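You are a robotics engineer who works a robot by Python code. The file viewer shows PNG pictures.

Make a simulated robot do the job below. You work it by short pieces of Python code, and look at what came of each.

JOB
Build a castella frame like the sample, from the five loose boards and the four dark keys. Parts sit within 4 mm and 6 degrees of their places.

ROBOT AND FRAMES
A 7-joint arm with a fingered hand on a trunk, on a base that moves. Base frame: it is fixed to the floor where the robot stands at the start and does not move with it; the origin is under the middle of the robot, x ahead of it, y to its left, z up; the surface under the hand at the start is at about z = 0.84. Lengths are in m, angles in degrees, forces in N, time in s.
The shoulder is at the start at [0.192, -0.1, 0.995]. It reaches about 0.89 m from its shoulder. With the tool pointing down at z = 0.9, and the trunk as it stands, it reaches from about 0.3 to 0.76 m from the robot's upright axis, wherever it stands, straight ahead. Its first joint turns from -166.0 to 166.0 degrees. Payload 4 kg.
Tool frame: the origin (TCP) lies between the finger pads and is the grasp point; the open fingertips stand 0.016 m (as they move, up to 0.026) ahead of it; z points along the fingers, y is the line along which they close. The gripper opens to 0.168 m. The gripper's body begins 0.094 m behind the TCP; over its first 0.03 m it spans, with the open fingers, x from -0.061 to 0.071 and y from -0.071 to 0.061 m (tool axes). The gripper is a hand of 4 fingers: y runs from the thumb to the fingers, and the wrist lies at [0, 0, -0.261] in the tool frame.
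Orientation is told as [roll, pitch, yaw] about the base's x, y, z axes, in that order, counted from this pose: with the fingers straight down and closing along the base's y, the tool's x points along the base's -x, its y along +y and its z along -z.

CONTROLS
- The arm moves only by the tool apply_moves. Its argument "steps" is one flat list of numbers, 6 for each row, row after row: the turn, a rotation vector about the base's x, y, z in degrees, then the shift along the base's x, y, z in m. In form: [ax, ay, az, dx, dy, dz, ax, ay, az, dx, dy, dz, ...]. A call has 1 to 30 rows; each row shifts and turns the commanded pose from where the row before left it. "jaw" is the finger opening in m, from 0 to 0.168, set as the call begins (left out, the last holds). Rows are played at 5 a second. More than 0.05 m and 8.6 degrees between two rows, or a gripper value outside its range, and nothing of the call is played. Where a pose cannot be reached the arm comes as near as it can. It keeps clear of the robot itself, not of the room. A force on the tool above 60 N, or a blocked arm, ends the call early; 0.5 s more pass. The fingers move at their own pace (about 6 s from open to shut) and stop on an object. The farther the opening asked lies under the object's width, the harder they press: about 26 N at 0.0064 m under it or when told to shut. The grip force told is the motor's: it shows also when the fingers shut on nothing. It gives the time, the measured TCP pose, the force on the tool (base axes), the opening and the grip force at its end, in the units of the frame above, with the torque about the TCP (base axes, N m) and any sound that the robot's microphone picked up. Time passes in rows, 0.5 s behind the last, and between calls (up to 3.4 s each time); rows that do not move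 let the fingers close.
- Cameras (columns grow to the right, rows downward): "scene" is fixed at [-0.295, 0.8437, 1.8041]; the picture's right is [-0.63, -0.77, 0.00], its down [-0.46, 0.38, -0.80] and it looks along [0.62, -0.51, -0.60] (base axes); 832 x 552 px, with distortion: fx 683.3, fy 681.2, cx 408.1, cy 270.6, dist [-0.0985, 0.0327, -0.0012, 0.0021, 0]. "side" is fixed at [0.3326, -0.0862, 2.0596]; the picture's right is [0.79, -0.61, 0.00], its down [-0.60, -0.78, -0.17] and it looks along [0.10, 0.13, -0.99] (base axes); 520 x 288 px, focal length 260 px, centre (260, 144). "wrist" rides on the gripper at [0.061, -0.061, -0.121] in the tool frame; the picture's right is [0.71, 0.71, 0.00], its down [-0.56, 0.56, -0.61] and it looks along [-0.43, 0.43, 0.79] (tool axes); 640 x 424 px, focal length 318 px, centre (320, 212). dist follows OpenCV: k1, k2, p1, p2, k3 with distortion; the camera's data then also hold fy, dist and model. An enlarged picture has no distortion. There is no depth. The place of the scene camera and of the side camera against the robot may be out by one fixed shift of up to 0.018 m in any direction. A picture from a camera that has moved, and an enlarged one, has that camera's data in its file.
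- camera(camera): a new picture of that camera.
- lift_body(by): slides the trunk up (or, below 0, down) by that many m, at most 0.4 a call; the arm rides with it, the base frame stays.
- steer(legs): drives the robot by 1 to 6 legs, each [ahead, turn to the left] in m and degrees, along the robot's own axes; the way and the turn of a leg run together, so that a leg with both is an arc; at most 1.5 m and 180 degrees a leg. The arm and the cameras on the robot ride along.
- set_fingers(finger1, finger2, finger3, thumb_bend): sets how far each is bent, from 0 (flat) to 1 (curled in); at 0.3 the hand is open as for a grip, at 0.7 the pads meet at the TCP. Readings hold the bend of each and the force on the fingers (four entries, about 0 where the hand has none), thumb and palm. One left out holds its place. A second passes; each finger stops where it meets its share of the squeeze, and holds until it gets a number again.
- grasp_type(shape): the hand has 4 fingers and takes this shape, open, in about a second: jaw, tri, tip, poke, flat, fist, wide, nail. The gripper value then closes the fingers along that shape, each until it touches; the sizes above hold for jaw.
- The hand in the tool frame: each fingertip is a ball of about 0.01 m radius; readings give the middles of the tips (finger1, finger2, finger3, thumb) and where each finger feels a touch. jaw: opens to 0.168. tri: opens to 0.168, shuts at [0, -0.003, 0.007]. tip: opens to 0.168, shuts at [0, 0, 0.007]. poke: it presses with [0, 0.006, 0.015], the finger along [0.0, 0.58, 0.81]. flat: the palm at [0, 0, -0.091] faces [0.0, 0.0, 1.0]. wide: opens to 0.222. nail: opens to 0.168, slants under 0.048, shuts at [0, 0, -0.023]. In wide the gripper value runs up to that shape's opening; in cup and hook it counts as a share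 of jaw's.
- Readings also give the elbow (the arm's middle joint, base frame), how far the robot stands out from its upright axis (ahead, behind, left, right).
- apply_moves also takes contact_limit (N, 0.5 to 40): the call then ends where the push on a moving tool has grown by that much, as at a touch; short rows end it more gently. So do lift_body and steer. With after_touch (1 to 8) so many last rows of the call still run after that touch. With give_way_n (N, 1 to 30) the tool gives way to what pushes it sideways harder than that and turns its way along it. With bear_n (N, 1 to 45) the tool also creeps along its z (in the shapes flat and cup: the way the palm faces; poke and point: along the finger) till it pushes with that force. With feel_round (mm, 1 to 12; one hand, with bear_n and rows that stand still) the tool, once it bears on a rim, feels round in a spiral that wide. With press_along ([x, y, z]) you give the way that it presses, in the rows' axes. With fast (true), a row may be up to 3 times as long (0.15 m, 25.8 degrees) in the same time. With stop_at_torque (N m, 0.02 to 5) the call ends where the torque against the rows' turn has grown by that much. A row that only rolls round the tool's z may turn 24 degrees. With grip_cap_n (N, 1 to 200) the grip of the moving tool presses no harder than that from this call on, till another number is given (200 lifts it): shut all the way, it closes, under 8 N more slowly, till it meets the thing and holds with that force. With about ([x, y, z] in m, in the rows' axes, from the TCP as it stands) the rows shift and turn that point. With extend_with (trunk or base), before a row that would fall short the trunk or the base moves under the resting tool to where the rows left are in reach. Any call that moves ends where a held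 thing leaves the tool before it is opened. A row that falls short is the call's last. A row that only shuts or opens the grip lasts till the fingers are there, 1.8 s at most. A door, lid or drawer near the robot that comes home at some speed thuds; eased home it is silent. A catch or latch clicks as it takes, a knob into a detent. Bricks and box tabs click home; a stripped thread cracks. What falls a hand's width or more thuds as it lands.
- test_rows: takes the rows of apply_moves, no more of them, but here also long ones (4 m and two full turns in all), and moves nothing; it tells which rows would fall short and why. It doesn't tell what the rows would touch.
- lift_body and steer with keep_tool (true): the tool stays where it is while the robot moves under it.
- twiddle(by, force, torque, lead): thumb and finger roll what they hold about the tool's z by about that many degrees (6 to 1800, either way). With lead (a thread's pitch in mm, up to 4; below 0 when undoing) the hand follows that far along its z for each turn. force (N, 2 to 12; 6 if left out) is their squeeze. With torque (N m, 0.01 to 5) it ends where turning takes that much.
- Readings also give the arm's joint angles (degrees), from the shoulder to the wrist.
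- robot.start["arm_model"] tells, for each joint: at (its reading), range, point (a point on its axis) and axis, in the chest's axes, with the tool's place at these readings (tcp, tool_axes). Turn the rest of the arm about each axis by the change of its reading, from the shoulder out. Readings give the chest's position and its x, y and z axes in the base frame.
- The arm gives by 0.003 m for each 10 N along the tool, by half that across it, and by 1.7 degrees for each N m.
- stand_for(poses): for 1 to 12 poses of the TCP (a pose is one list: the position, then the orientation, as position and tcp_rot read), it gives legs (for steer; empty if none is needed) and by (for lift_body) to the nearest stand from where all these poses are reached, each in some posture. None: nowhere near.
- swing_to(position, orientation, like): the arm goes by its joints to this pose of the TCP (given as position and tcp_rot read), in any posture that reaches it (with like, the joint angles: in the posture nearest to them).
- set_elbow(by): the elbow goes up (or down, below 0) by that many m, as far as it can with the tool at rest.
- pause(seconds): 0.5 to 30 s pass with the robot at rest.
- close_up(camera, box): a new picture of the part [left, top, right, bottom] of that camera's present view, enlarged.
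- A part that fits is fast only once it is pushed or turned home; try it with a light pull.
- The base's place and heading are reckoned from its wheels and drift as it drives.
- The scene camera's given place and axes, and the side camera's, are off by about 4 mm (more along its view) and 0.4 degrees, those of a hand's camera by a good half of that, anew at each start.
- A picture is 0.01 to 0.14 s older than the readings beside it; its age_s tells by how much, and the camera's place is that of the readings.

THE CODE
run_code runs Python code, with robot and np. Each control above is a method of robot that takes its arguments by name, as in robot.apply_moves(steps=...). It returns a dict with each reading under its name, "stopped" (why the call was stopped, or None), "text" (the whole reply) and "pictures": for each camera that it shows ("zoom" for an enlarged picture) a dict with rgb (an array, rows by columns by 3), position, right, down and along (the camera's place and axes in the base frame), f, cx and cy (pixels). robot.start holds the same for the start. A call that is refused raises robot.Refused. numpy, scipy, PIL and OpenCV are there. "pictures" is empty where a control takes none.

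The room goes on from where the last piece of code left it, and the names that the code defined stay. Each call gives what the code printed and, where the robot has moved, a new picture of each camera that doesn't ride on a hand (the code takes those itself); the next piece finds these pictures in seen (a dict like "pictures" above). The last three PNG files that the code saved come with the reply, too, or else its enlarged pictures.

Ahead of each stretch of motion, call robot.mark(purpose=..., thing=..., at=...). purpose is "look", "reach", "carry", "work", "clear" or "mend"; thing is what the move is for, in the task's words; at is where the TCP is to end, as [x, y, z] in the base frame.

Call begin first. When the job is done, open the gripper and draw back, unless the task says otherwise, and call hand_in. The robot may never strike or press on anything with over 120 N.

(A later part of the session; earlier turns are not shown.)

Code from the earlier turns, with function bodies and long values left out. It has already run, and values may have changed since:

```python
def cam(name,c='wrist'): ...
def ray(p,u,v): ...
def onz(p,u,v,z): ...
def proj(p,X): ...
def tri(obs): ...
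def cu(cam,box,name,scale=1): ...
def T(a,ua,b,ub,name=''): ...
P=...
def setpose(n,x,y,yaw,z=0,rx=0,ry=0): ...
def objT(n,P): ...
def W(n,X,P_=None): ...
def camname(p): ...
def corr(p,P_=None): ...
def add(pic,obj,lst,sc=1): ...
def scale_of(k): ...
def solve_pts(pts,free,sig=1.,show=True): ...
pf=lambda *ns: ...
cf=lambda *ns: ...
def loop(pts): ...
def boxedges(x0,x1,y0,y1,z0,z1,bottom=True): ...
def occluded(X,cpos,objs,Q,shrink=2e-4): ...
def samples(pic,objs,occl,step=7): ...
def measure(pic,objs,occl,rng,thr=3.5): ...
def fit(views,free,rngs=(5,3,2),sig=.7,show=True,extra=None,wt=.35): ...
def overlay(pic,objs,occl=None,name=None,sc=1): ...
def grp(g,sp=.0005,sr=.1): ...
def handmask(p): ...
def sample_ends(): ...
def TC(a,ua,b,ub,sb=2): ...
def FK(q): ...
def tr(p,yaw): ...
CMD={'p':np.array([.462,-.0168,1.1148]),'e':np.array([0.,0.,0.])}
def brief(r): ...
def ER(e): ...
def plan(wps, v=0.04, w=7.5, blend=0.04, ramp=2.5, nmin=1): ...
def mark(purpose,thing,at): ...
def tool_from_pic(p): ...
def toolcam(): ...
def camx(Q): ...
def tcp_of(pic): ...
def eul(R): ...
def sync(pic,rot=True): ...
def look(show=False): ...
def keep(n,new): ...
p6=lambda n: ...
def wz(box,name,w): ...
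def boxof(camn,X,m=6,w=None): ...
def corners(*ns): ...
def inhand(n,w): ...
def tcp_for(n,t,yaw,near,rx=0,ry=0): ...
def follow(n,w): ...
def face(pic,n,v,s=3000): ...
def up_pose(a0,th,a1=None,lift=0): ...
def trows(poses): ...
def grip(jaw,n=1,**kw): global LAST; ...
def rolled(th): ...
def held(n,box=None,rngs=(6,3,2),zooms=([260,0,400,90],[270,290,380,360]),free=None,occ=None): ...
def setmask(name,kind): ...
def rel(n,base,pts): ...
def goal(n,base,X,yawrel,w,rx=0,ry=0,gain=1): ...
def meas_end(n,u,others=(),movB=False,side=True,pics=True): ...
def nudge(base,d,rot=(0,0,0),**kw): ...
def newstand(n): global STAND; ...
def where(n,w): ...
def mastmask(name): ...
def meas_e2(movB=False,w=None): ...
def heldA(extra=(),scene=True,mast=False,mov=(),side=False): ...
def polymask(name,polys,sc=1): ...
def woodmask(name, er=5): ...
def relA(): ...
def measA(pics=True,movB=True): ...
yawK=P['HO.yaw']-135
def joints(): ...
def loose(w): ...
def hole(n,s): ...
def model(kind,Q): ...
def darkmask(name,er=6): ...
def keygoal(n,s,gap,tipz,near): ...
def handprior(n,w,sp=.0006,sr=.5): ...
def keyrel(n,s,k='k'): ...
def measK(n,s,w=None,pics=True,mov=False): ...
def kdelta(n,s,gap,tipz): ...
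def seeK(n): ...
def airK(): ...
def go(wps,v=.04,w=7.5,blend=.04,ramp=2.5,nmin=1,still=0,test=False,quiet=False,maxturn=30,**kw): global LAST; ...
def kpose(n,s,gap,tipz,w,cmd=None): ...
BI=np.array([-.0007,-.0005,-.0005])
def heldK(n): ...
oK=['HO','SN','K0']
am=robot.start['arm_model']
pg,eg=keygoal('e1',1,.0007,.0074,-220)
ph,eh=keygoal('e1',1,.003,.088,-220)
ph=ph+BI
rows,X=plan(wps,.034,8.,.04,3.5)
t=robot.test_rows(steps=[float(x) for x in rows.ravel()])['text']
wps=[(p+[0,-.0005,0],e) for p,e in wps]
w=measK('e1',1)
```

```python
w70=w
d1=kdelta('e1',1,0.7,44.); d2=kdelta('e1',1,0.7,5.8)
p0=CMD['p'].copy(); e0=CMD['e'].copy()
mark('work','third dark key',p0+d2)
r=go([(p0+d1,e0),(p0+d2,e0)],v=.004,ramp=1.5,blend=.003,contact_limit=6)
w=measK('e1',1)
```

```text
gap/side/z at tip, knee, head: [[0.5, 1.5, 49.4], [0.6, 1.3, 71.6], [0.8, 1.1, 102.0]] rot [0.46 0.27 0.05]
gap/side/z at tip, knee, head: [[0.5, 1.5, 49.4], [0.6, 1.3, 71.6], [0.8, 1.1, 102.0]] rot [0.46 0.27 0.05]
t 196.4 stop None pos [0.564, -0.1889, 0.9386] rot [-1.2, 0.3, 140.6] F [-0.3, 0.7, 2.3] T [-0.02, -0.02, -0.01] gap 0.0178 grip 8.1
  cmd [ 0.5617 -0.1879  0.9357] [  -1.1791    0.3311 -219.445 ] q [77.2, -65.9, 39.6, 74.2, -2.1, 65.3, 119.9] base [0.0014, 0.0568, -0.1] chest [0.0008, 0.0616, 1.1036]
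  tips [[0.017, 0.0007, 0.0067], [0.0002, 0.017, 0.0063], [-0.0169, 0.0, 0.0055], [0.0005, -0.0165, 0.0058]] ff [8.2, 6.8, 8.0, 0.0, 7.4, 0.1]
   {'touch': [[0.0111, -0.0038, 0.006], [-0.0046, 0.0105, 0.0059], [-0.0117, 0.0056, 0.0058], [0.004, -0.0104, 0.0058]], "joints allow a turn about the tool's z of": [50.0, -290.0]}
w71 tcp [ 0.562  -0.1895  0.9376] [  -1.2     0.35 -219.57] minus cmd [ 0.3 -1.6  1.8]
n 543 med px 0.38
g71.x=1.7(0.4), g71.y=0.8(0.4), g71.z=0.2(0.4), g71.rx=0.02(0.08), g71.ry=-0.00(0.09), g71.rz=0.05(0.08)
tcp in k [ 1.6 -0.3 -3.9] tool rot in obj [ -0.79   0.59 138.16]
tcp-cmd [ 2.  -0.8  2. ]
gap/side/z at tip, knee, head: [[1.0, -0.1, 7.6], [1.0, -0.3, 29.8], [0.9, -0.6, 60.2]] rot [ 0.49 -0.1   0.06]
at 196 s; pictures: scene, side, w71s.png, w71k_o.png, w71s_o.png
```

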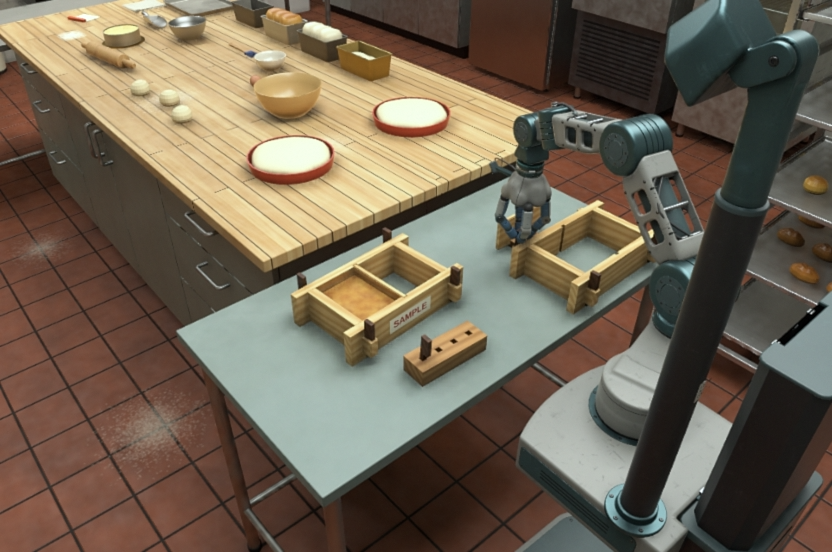

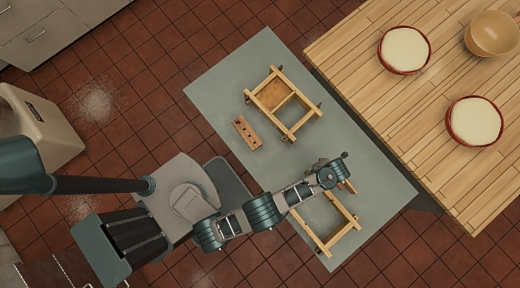

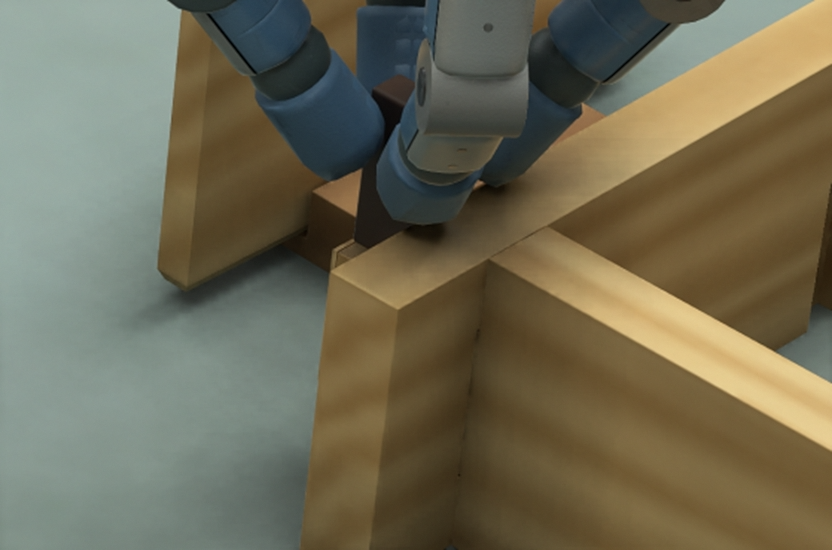

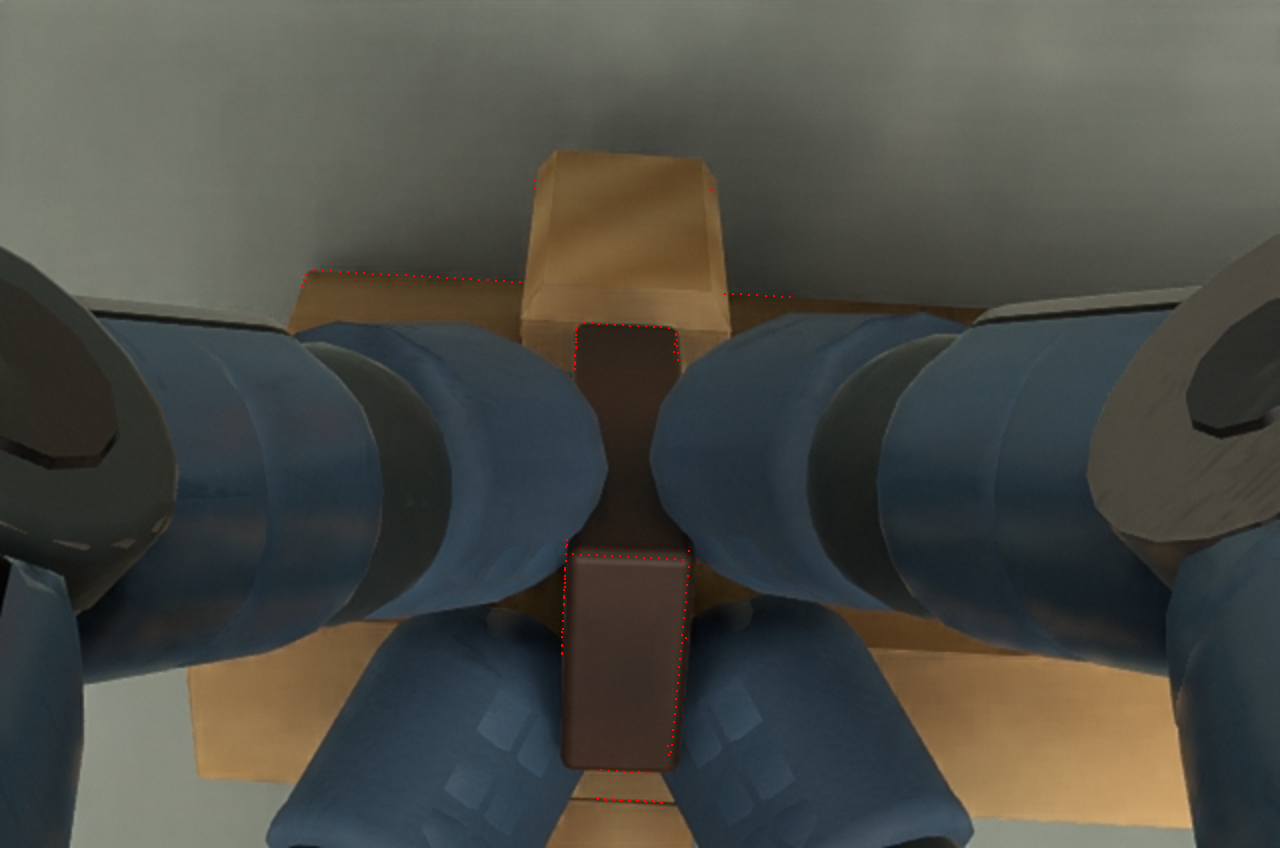

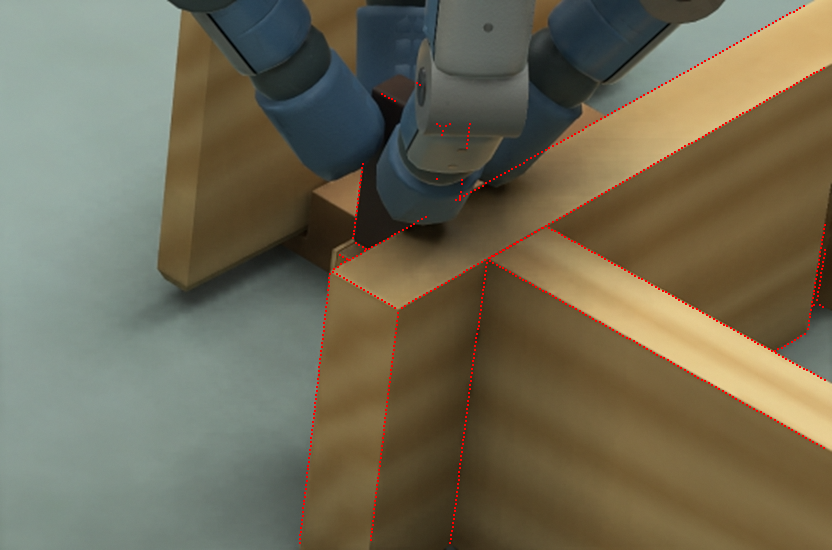

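```python
keep('k','k3'); P['k3.z']=.102
p0=CMD['p'].copy(); e0=CMD['e'].copy()
gK=W('K0',[0,0,-.003]); BI=np.array([-.0008,-.003,-.0006])
hov=gK+[0,0,.03]+BI
wps=[(p0+[0,0,.075],e0),(hov+[0.008,-.02,.04],yawK-6),(hov,yawK)]
rows,X=plan(wps,.04,8.3,.035,3)
t=robot.test_rows(steps=[float(x) for x in rows.ravel()])['text']; print(len(rows),t)
assert t.startswith('every row is in reach')
mark('clear','third dark key',p0+[0,0,.05])
go([(p0+[0,0,.002],e0)],v=.002,ramp=0,still=1,jaw=.038)
mark('reach','fourth dark key',gK)
r=go(wps,v=.04,w=8.3,ramp=3,blend=.035,maxturn=180)
KS=['K0']; w,off=seeK('K0')
```

```text
25 every row is in reach
fingertips at the last pose, as now bent (base frame): [[0.411, 0.226, 0.962], [0.435, 0.225, 0.962], [0.435, 0.201, 0.962], [0.412, 0.202, 0.962]]
t 197.6 stop None pos [0.5645, -0.1884, 0.9405] rot [-1.1, 0.3, 140.6] F [-0.2, -0.5, 0.0] T [-0.03, -0.03, 0.01] gap 0.0411 grip 0.0
  cmd [ 0.5617 -0.1879  0.9377] [  -1.1791    0.3311 -219.445 ] q [77.0, -65.8, 39.5, 74.1, -2.1, 65.5, 120.0] base [0.0014, 0.0568, -0.1] chest [0.001, 0.0615, 1.1035]
  tips [[0.0293, -0.0003, 0.0059], [-0.0004, 0.0286, 0.0055], [-0.0291, -0.0003, 0.006], [-0.0007, -0.0276, 0.0059]] ff [0.0, 0.0, 0.0, 0.0, 0.0, 0.0]
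   {"joints allow a turn about the tool's z of": [50.0, -290.0]}
t 203.0 stop None pos [0.4219, 0.2139, 0.9667] rot [0.0, 0.1, -45.5] F [-0.8, 0.8, -0.2] T [0.0, 0.0, -0.03] gap 0.0385 grip 0.1
  cmd [0.4207 0.2145 0.9659] [  0.       0.     -45.5921] q [62.3, -108.8, 24.9, 92.1, -0.1, 63.1, 2.0] base [0.0014, 0.0568, -0.1] chest [0.0001, 0.06, 1.1024]
  tips [[0.0293, -0.0003, 0.0059], [-0.0004, 0.0286, 0.0055], [-0.0291, -0.0003, 0.006], [0.0, -0.0278, 0.0073]] ff [0.1, 0.0, 0.0, 0.0, 0.1, 0.0]
   {"joints allow a turn about the tool's z of": [170.0, -170.0]}
w72 tcp [0.4224 0.2141 0.9665] [ -0.04   0.07 -45.64] minus cmd [ 1.7 -0.4  0.6]
n 385 med px 0.22
g72.x=-0.9(0.3), g72.y=1.1(0.4), g72.z=-0.5(0.5), g72.rx=-0.01(0.10), g72.ry=-0.00(0.09), g72.rz=0.07(0.08)
tcp in K0 [-1.2  2.3 26.5] [ -1.64   1.65 135.13] tcp-cmd [0.8 0.7 0.1]
at 203 s; pictures: scene, side, w72k.png, w72k_o.png
```

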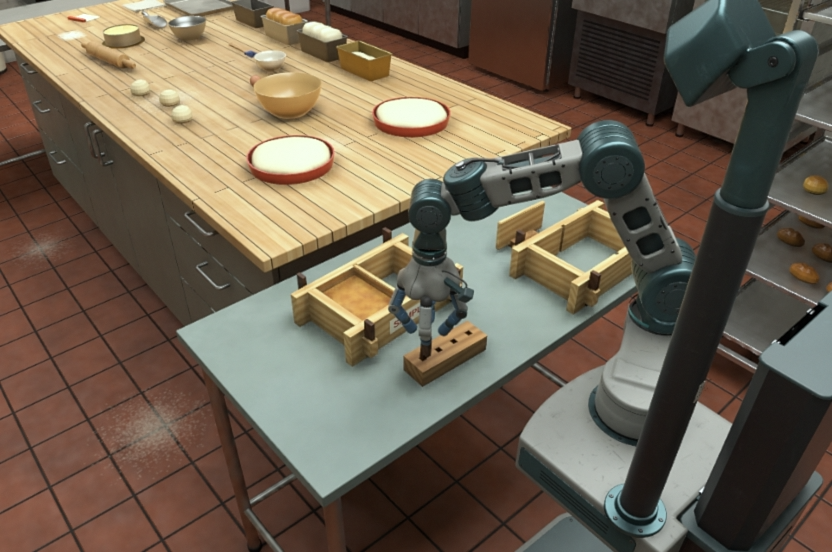

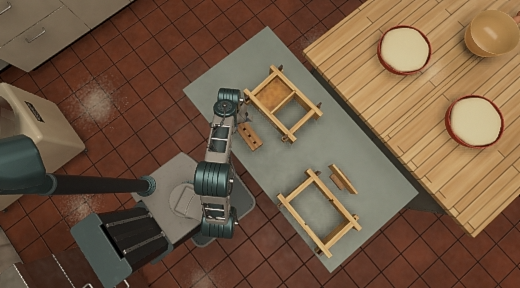

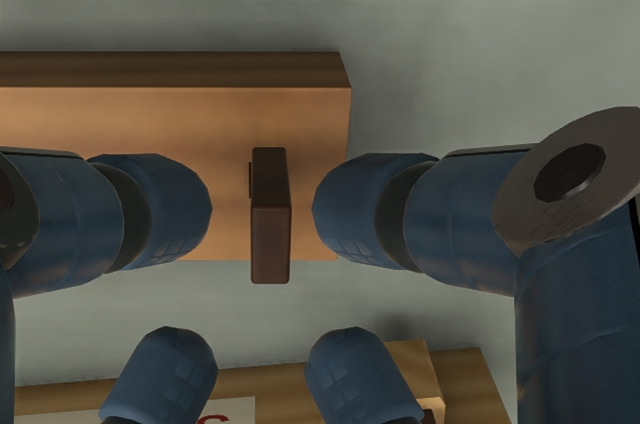

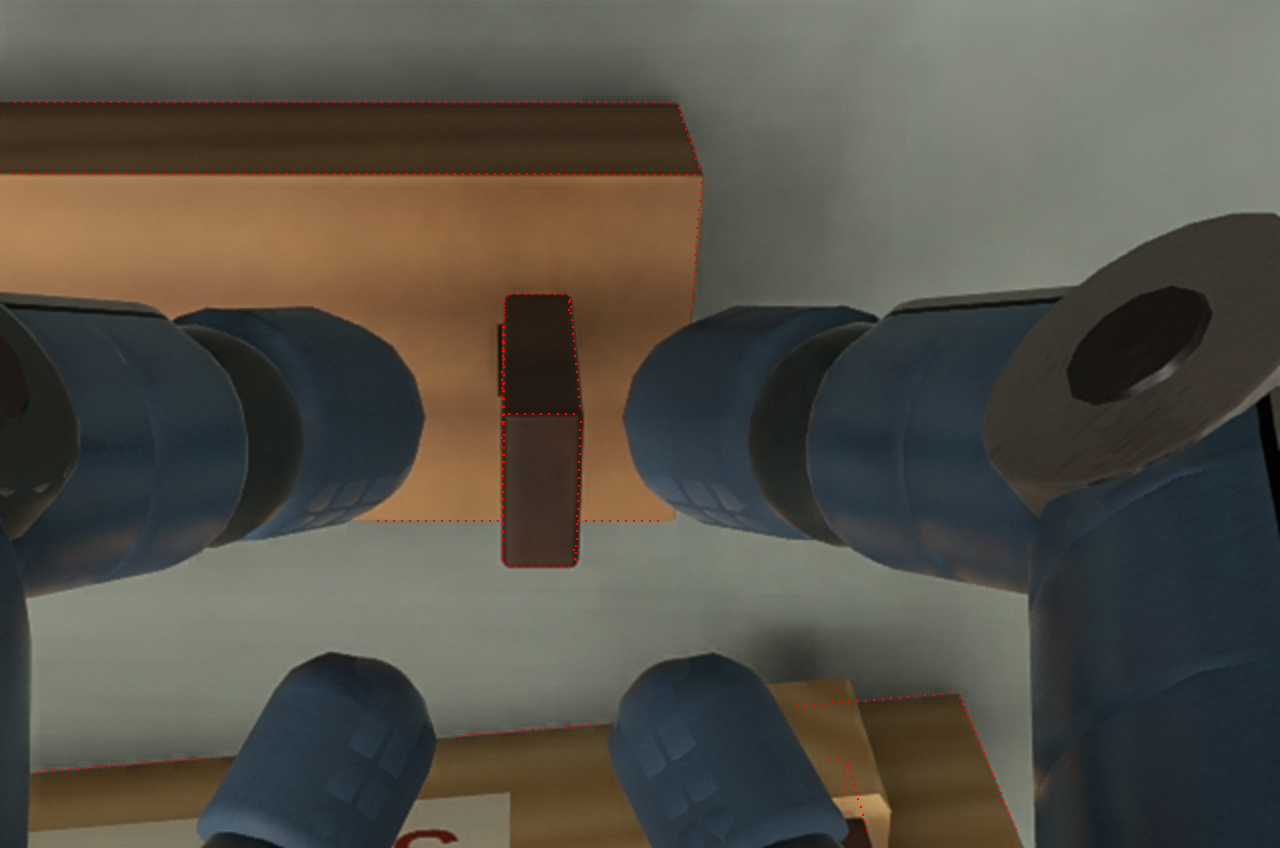

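```python
o_=np.array([.0004,.0008,.0003])
r=go([(gK-o_+[0,0,.016],yawK),(gK-o_,yawK)],v=.012,ramp=2,blend=.01)
w,off=seeK('K0')
d=gK-tcp_of(w)[0]; print(d)
assert np.abs(d).max()<.002
r=go([(CMD['p']+d*.6,yawK)],ramp=0,still=4,jaw=0.,grip_cap_n=8)
w=heldK('K0')
```

```text
t 204.3 stop None pos [0.4244, 0.2168, 0.9386] rot [0.1, 0.1, -45.6] F [-0.2, 0.9, -0.6] T [0.01, -0.02, 0.01] gap 0.0385 grip 0.0
  cmd [0.4211 0.2167 0.9362] [  0.       0.     -45.5921] q [64.0, -110.5, 28.8, 92.1, -0.2, 59.1, 2.1] base [0.0014, 0.0568, -0.1] chest [0.0001, 0.0601, 1.1019]
  tips [[0.0293, -0.0003, 0.0059], [-0.0004, 0.0286, 0.0055], [-0.0291, -0.0003, 0.006], [0.0, -0.0278, 0.0073]] ff [0.0, 0.0, 0.0, 0.0, 0.0, 0.0]
   {"joints allow a turn about the tool's z of": [170.0, -170.0]}
w73 tcp [0.4241 0.2176 0.9376] [  0.06   0.13 -45.76] minus cmd [3.  0.9 1.4]
n 416 med px 0.13
g73.x=-1.1(0.3), g73.y=0.7(0.3), g73.z=-0.3(0.4), g73.rx=-0.02(0.09), g73.ry=0.02(0.09), g73.rz=0.06(0.08)
tcp in K0 [-1.5 -0.9 -2.3] [ -1.57   1.72 135.  ] tcp-cmd [1.8 1.6 1.1]
[-0.0014 -0.0008 -0.0008]
t 205.8 stop None pos [0.4231, 0.2169, 0.9381] rot [0.1, 0.1, -45.6] F [-0.7, 0.4, 0.8] T [0.02, -0.03, 0.02] gap 0.0155 grip 7.8
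  cmd [0.4202 0.2162 0.9357] [  0.       0.     -45.5921] q [64.2, -110.7, 28.6, 92.4, -0.2, 58.9, 2.1] base [0.0014, 0.0568, -0.1] chest [0.0001, 0.06, 1.1019]
  tips [[0.0142, 0.0001, 0.0043], [-0.0005, 0.0182, 0.0058], [-0.0161, 0.0004, 0.0057], [-0.0003, -0.0109, 0.0039]] ff [5.7, 8.4, 6.4, 0.0, 4.4, 0.0]
   {'mean force': [-0.04, 0.06, 0.58], 'touch': [[0.0082, 0.0029, 0.0052], [-0.004, 0.0119, 0.0062], [-0.0122, 0.0059, 0.0064], [0.0028, -0.0042, 0.006]], "joints allow a turn about the tool's z of": [170.0, -170.0]}
w74 tcp [0.4215 0.2169 0.9379] [ -0.01   0.2  -45.66] minus cmd [1.2 0.7 2.2]
yaw seed 177.30695217924094
n 10 med px 0.51
k.x=414.6(3.8), k.y=217.9(0.2), k.yaw=183.13(1.43)
n 25 med px 0.6
k.x=413.9(0.9), k.y=217.8(0.3), k.yaw=183.60(1.33), k.rx=-0.12(0.63), k.ry=3.54(1.48)
tcp in k [-7.1  1.  -2.7] tool rot in obj [ -2.75   2.41 130.78]
at 206 s; pictures: scene, side, w74s.png, w74k_o.png, w74s_o.png
```

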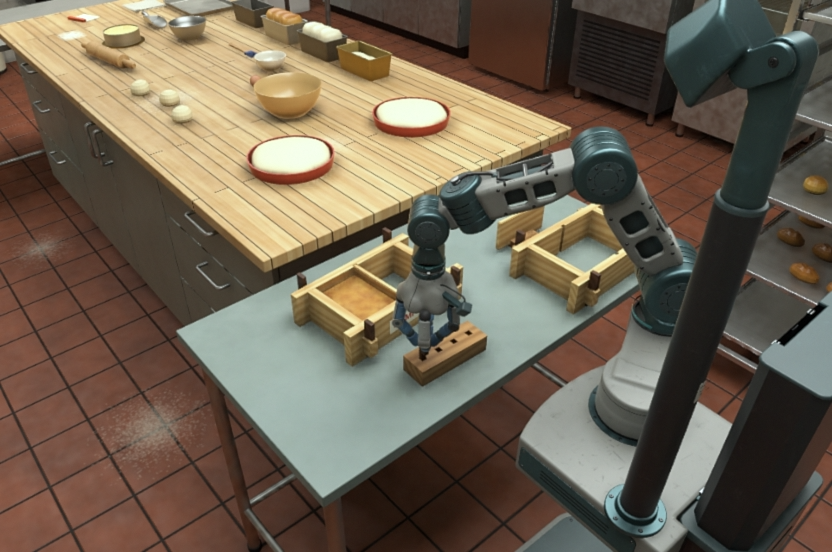

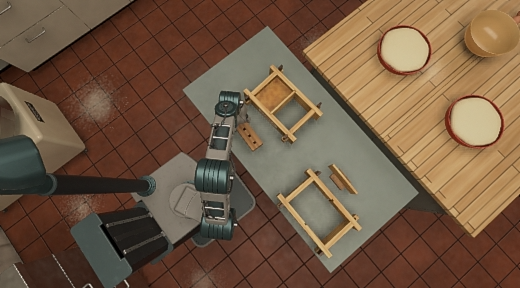

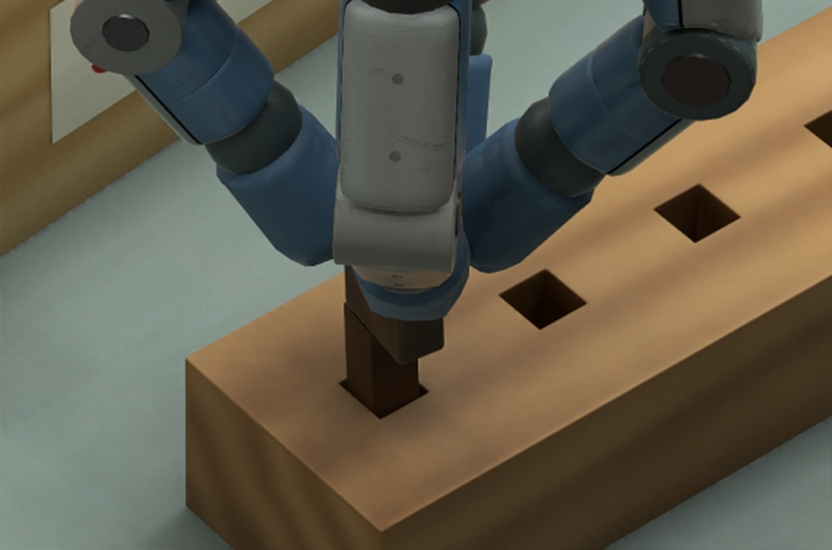

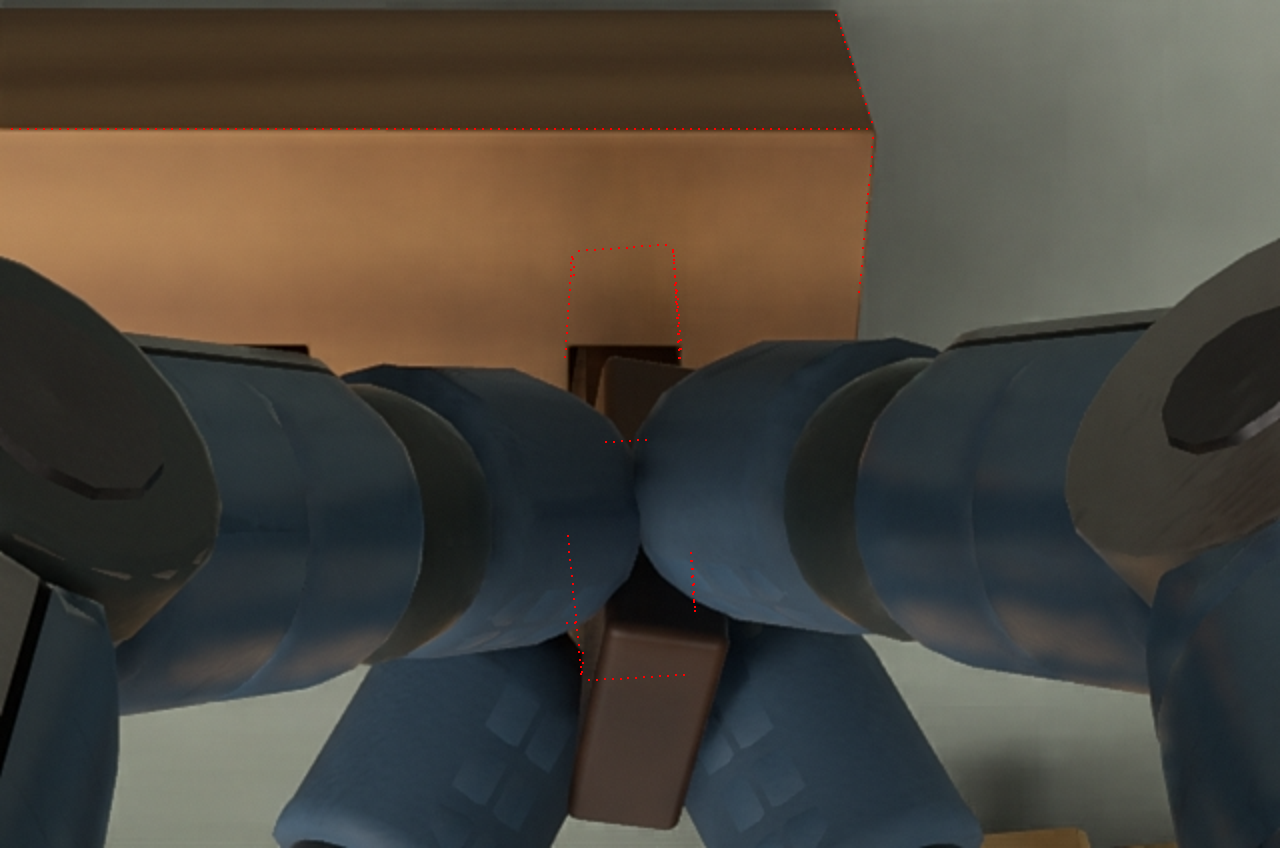

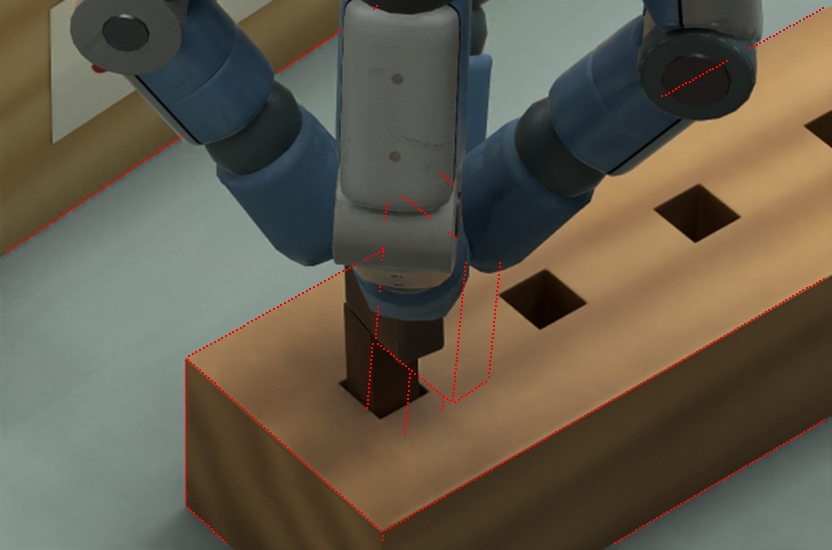

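```python
p1=CMD['p']+[-.0018,0,-.0005]
mark('mend','fourth dark key',p1)
r=go([(p1,yawK)],ramp=0,still=2,jaw=.036)
w=look(); setmask(w,'open38'); wz([200,50,500,250],w+'k',w); setmask(w+'k','open38')
fit([(w,['HO','SN'],oK),(w+'k',['HO','SN'],oK)],loose(w),rngs=(6,3,2),sig=1.2,show=False)
overlay(w+'k',oK,sc=2); where('K0',w)
cu('scene',boxof('scene',[W('K0',[0,0,0.01]),W('K0',[0,0,-.06])],14),w+'s'); darkmask(w+'s'); overlay(w+'s',oK)
```

```text
t 207.0 stop None pos [0.4207, 0.2157, 0.9381] rot [0.1, 0.1, -45.6] F [-0.7, 0.4, 0.3] T [0.0, -0.02, 0.0] gap 0.0359 grip 0.1
  cmd [0.4184 0.2162 0.9352] [  0.       0.     -45.5921] q [64.4, -111.0, 28.4, 92.8, -0.2, 58.8, 2.3] base [0.0014, 0.0568, -0.1] chest [0.0001, 0.06, 1.1019]
  tips [[0.0276, -0.0003, 0.0076], [-0.0002, 0.0282, 0.0069], [-0.0274, -0.0001, 0.0076], [0.0001, -0.0262, 0.006]] ff [0.0, 0.1, 0.1, 0.1, 0.1, 0.1]
   {'mean force': [0.02, -0.12, -0.05], "joints allow a turn about the tool's z of": [170.0, -170.0]}
w75 tcp [0.4192 0.2158 0.9385] [  0.07   0.11 -45.57] minus cmd [ 0.8 -0.4  3.3]
tcp in K0 [ 2.9  0.6 -1.9] [ -1.52   1.72 135.21] tcp-cmd [0.2 0.7 2.2]
at 207 s; pictures: scene, side, w75k_o.png, w75s.png, w75s_o.png
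```

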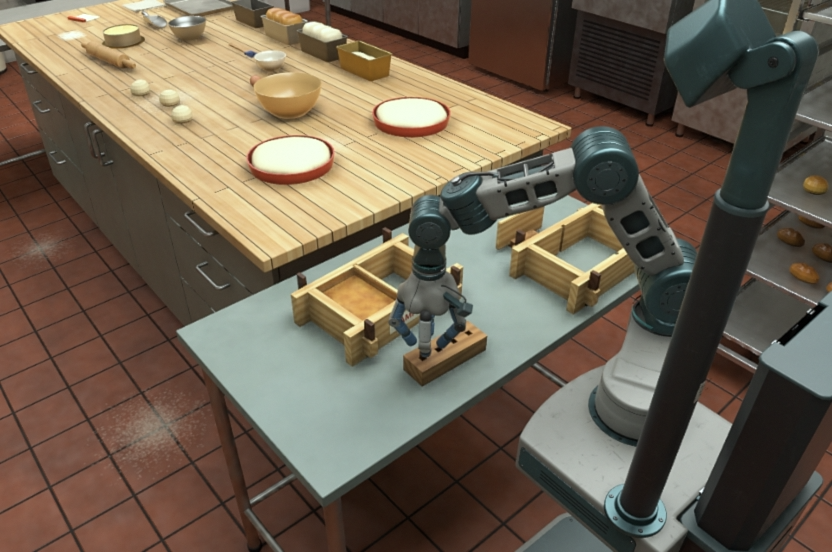

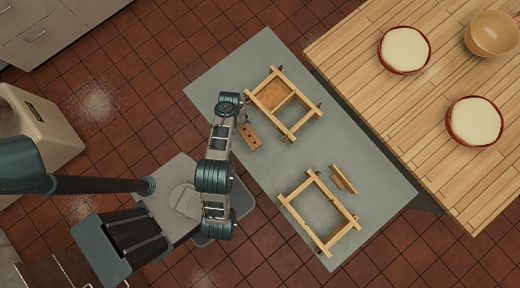

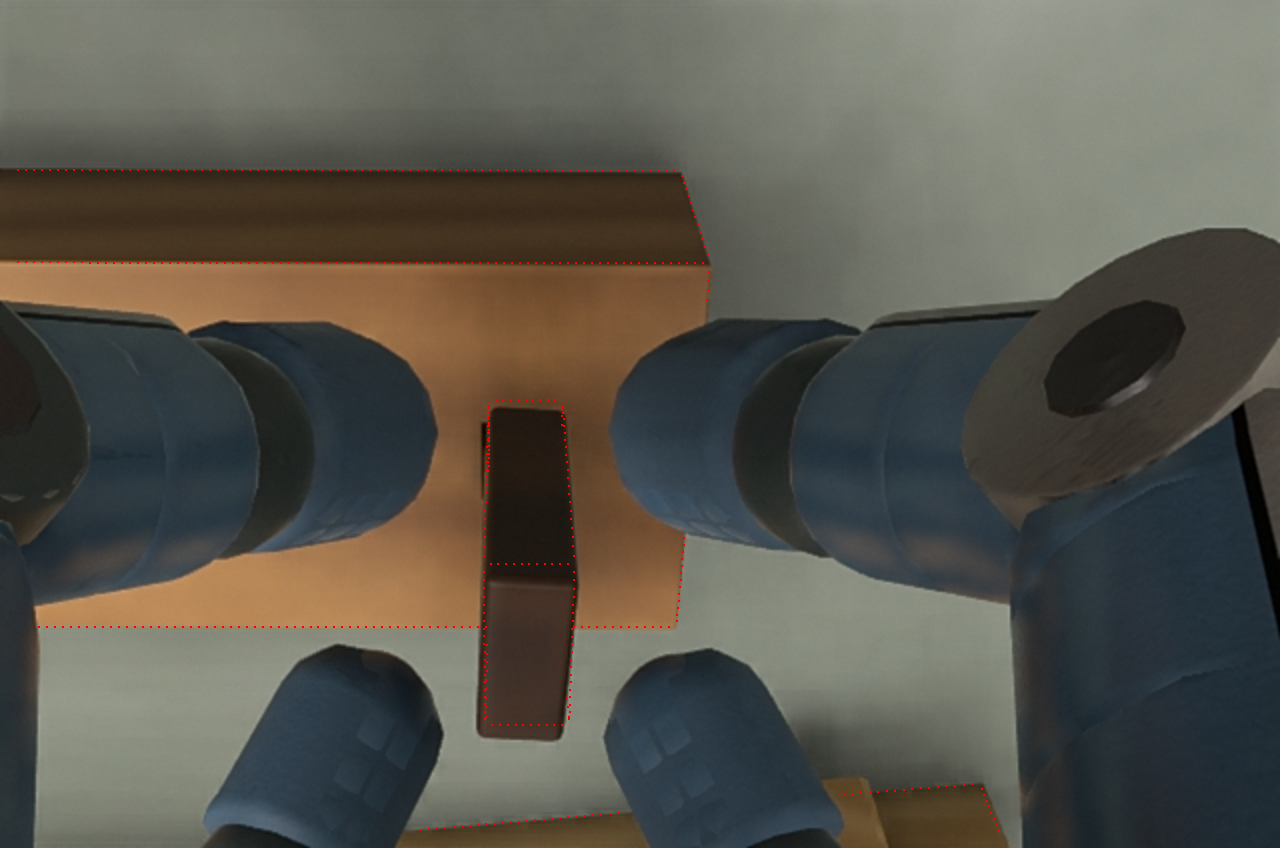

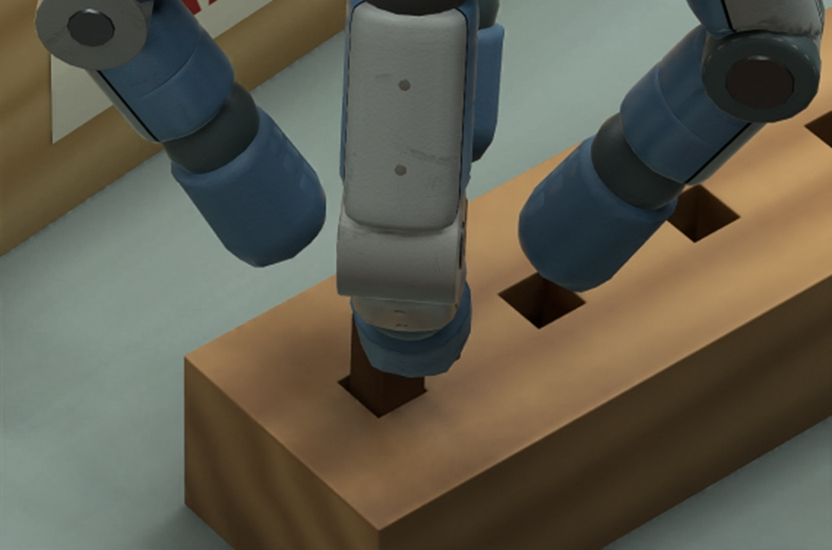

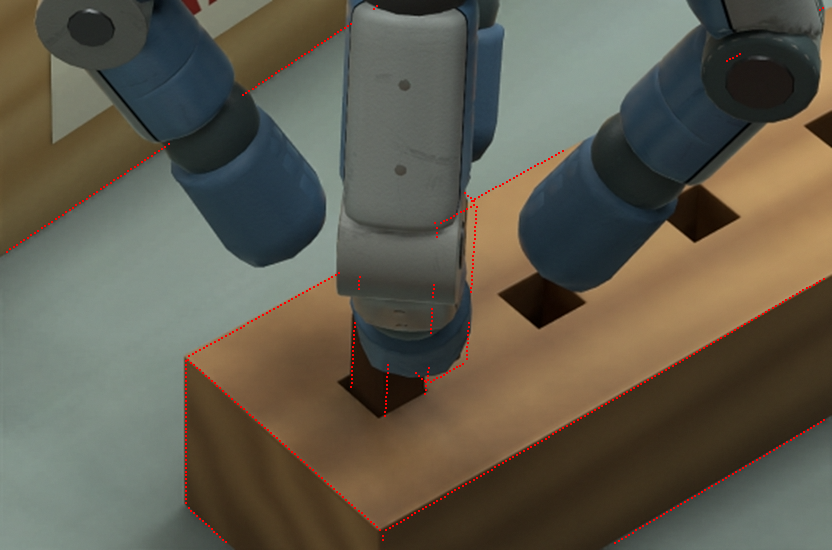

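```python
P['K0.x']+=.002; P['K0.ry']=.8; P['K0.yaw']-=2
fit([(w+'k',['K0'],oK)],['K0.x','K0.y','K0.yaw','K0.ry','K0.rx'],rngs=(6,3,2),sig=1.2,show=['K0'])
where('K0',w)
gK=W('K0',[.0002,.0005,-.0032]); d=gK-tcp_of(w)[0]; print(d)
assert np.abs(d).max()<.007
yK=yawK-1.5
r=go([(CMD['p']+d*[.8,1,.8],yK)],v=.003,ramp=0)
w,off=seeK('K0')
```

```text
n 38 med px 0.5
K0.x=423.6(0.4), K0.y=217.3(0.2), K0.yaw=179.32(0.65), K0.ry=0.63(0.88), K0.rx=-0.03(0.48)
tcp in K0 [ 5.   0.4 -2. ] [ -0.39   0.55 135.18] tcp-cmd [0.2 0.7 2.2]
[ 0.0048 -0.0002 -0.0012]
t 207.7 stop None pos [0.4237, 0.2176, 0.9357] rot [0.1, 0.1, -46.9] F [-0.4, -0.3, 0.1] T [0.01, 0.0, 0.0] gap 0.0368 grip 0.0
  cmd [0.4223 0.2161 0.9343] [  0.       0.     -47.0921] q [64.1, -110.4, 28.8, 92.3, -0.2, 58.8, 3.3] base [0.0014, 0.0568, -0.1] chest [0.0001, 0.0601, 1.1019]
  tips [[0.0276, -0.0003, 0.0076], [0.0006, 0.0284, 0.0064], [-0.0274, -0.0001, 0.0076], [0.0002, -0.0264, 0.0059]] ff [0.0, 0.0, 0.0, 0.0, 0.1, 0.0]
   {"joints allow a turn about the tool's z of": [170.0, -170.0]}
w76 tcp [0.4234 0.2169 0.9365] [  0.03   0.15 -46.98] minus cmd [1.2 0.9 2.2]
n 352 med px 0.38
g76.x=-1.3(0.3), g76.y=0.3(0.4), g76.z=-0.2(0.4), g76.rx=-0.02(0.10), g76.ry=-0.02(0.08), g76.rz=0.12(0.09)
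tcp in K0 [ 1.4 -0.  -3.2] [ -0.44   0.54 133.82] tcp-cmd [-0.1  1.3  2. ]
at 208 s; pictures: scene, side, w76k.png, w76k_o.png
```

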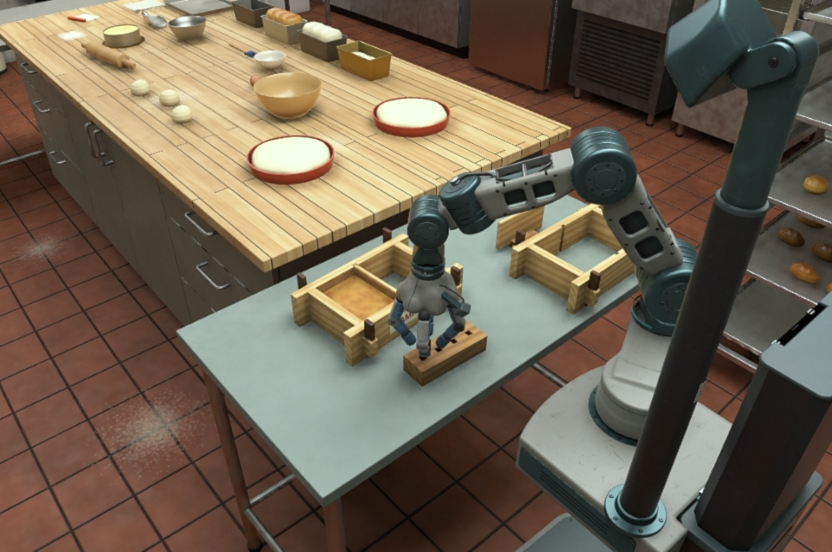

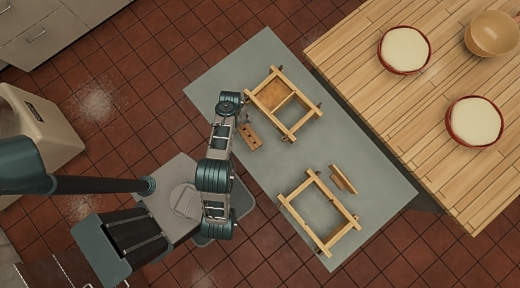

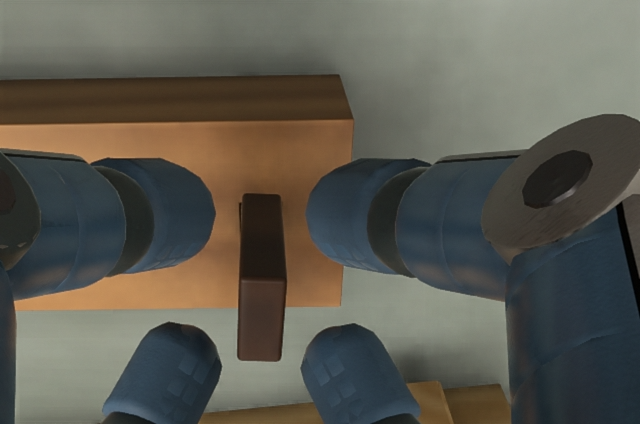

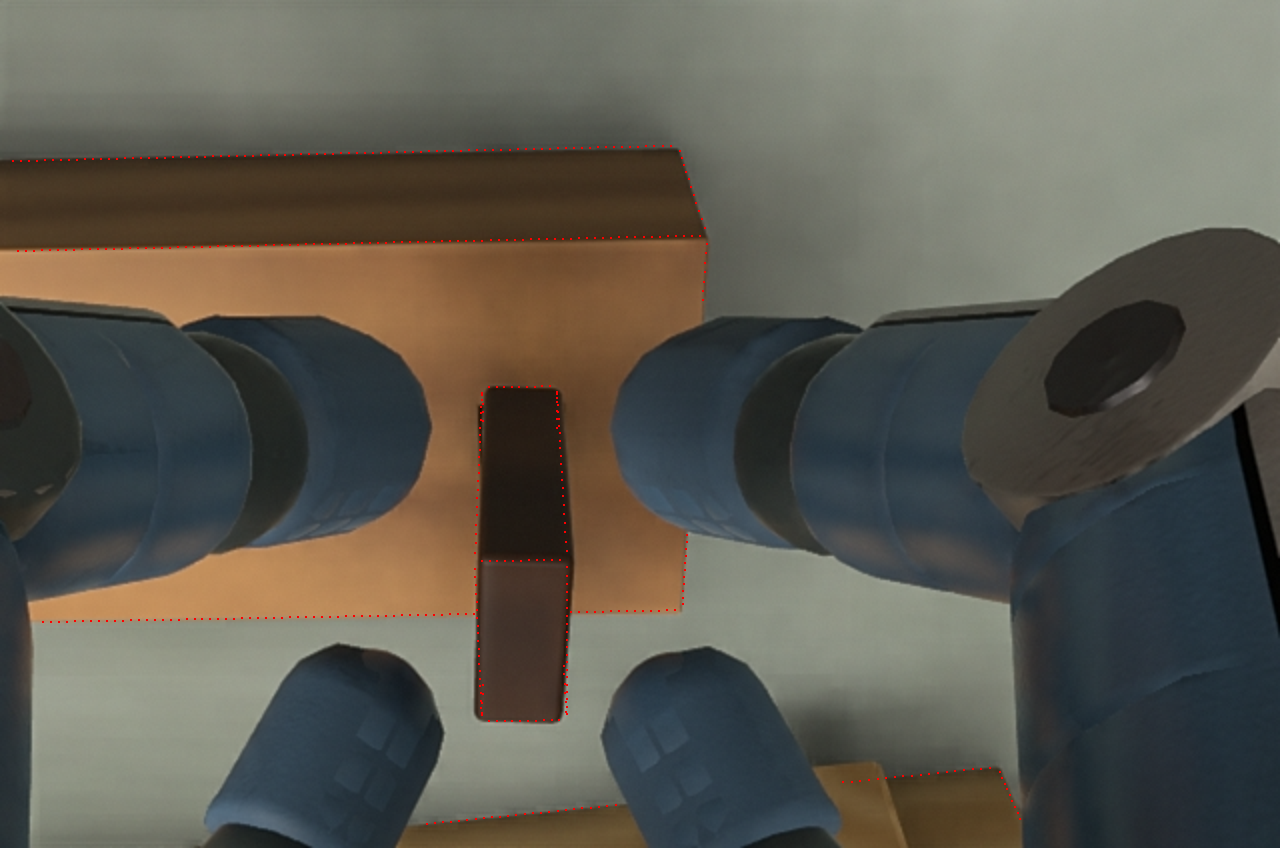

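```python
r=go([(CMD['p']+[.0016,-.0002,0],yK)],ramp=0,still=2,jaw=.023)
w=look(); wz([200,50,500,250],w+'j',w); wz([255,85,395,235],w+'k',w)
for k in('','j','k'): setmask(w+k,'key')
fit([(w,['HO','SN'],oK),(w+'j',['HO','SN'],oK)],loose(w),rngs=(6,3),sig=1.2,show=False)
fit([(w+'k',['K0'],oK)],['K0.x','K0.y','K0.yaw'],rngs=(10,6,3),sig=1.2,show=['K0']); where('K0',w); overlay(w+'k',oK,sc=2)
```

```text
t 208.8 stop None pos [0.4259, 0.2166, 0.9358] rot [0.1, 0.1, -46.9] F [-0.3, -0.5, -0.2] T [0.01, -0.04, 0.0] gap 0.0256 grip 8.4
  cmd [0.4239 0.2159 0.9343] [  0.       0.     -47.0921] q [63.9, -110.1, 29.0, 92.1, -0.2, 58.9, 3.1] base [0.0014, 0.0568, -0.1] chest [0.0001, 0.06, 1.1019]
  tips [[0.0167, 0.0, 0.0038], [0.0002, 0.0178, 0.0037], [-0.0151, 0.0, 0.0044], [0.0005, -0.0193, 0.0047]] ff [2.8, 3.7, 2.8, 0.0, 3.7, 0.1]
   {'mean force': [-0.09, -0.23, -0.27], 'touch': [[0.0096, -0.0046, 0.0041], [-0.0014, 0.0105, 0.0048], [-0.0099, 0.0035, 0.0034], [0.0044, -0.0134, 0.005]], "joints allow a turn about the tool's z of": [170.0, -170.0]}
w77 tcp [0.4243 0.2162 0.9345] [ -0.11   0.14 -46.88] minus cmd [0.5 0.3 0.2]
n 43 med px 0.73
K0.x=423.8(0.2), K0.y=217.6(0.1), K0.yaw=179.62(0.60)
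tcp in K0 [-0.2  0.2 -3.9] [ -0.54   0.51 133.64] tcp-cmd [0.2 1.6 1.4]
at 209 s; pictures: scene, side, w77j.png, w77k.png, w77k_o.png
```

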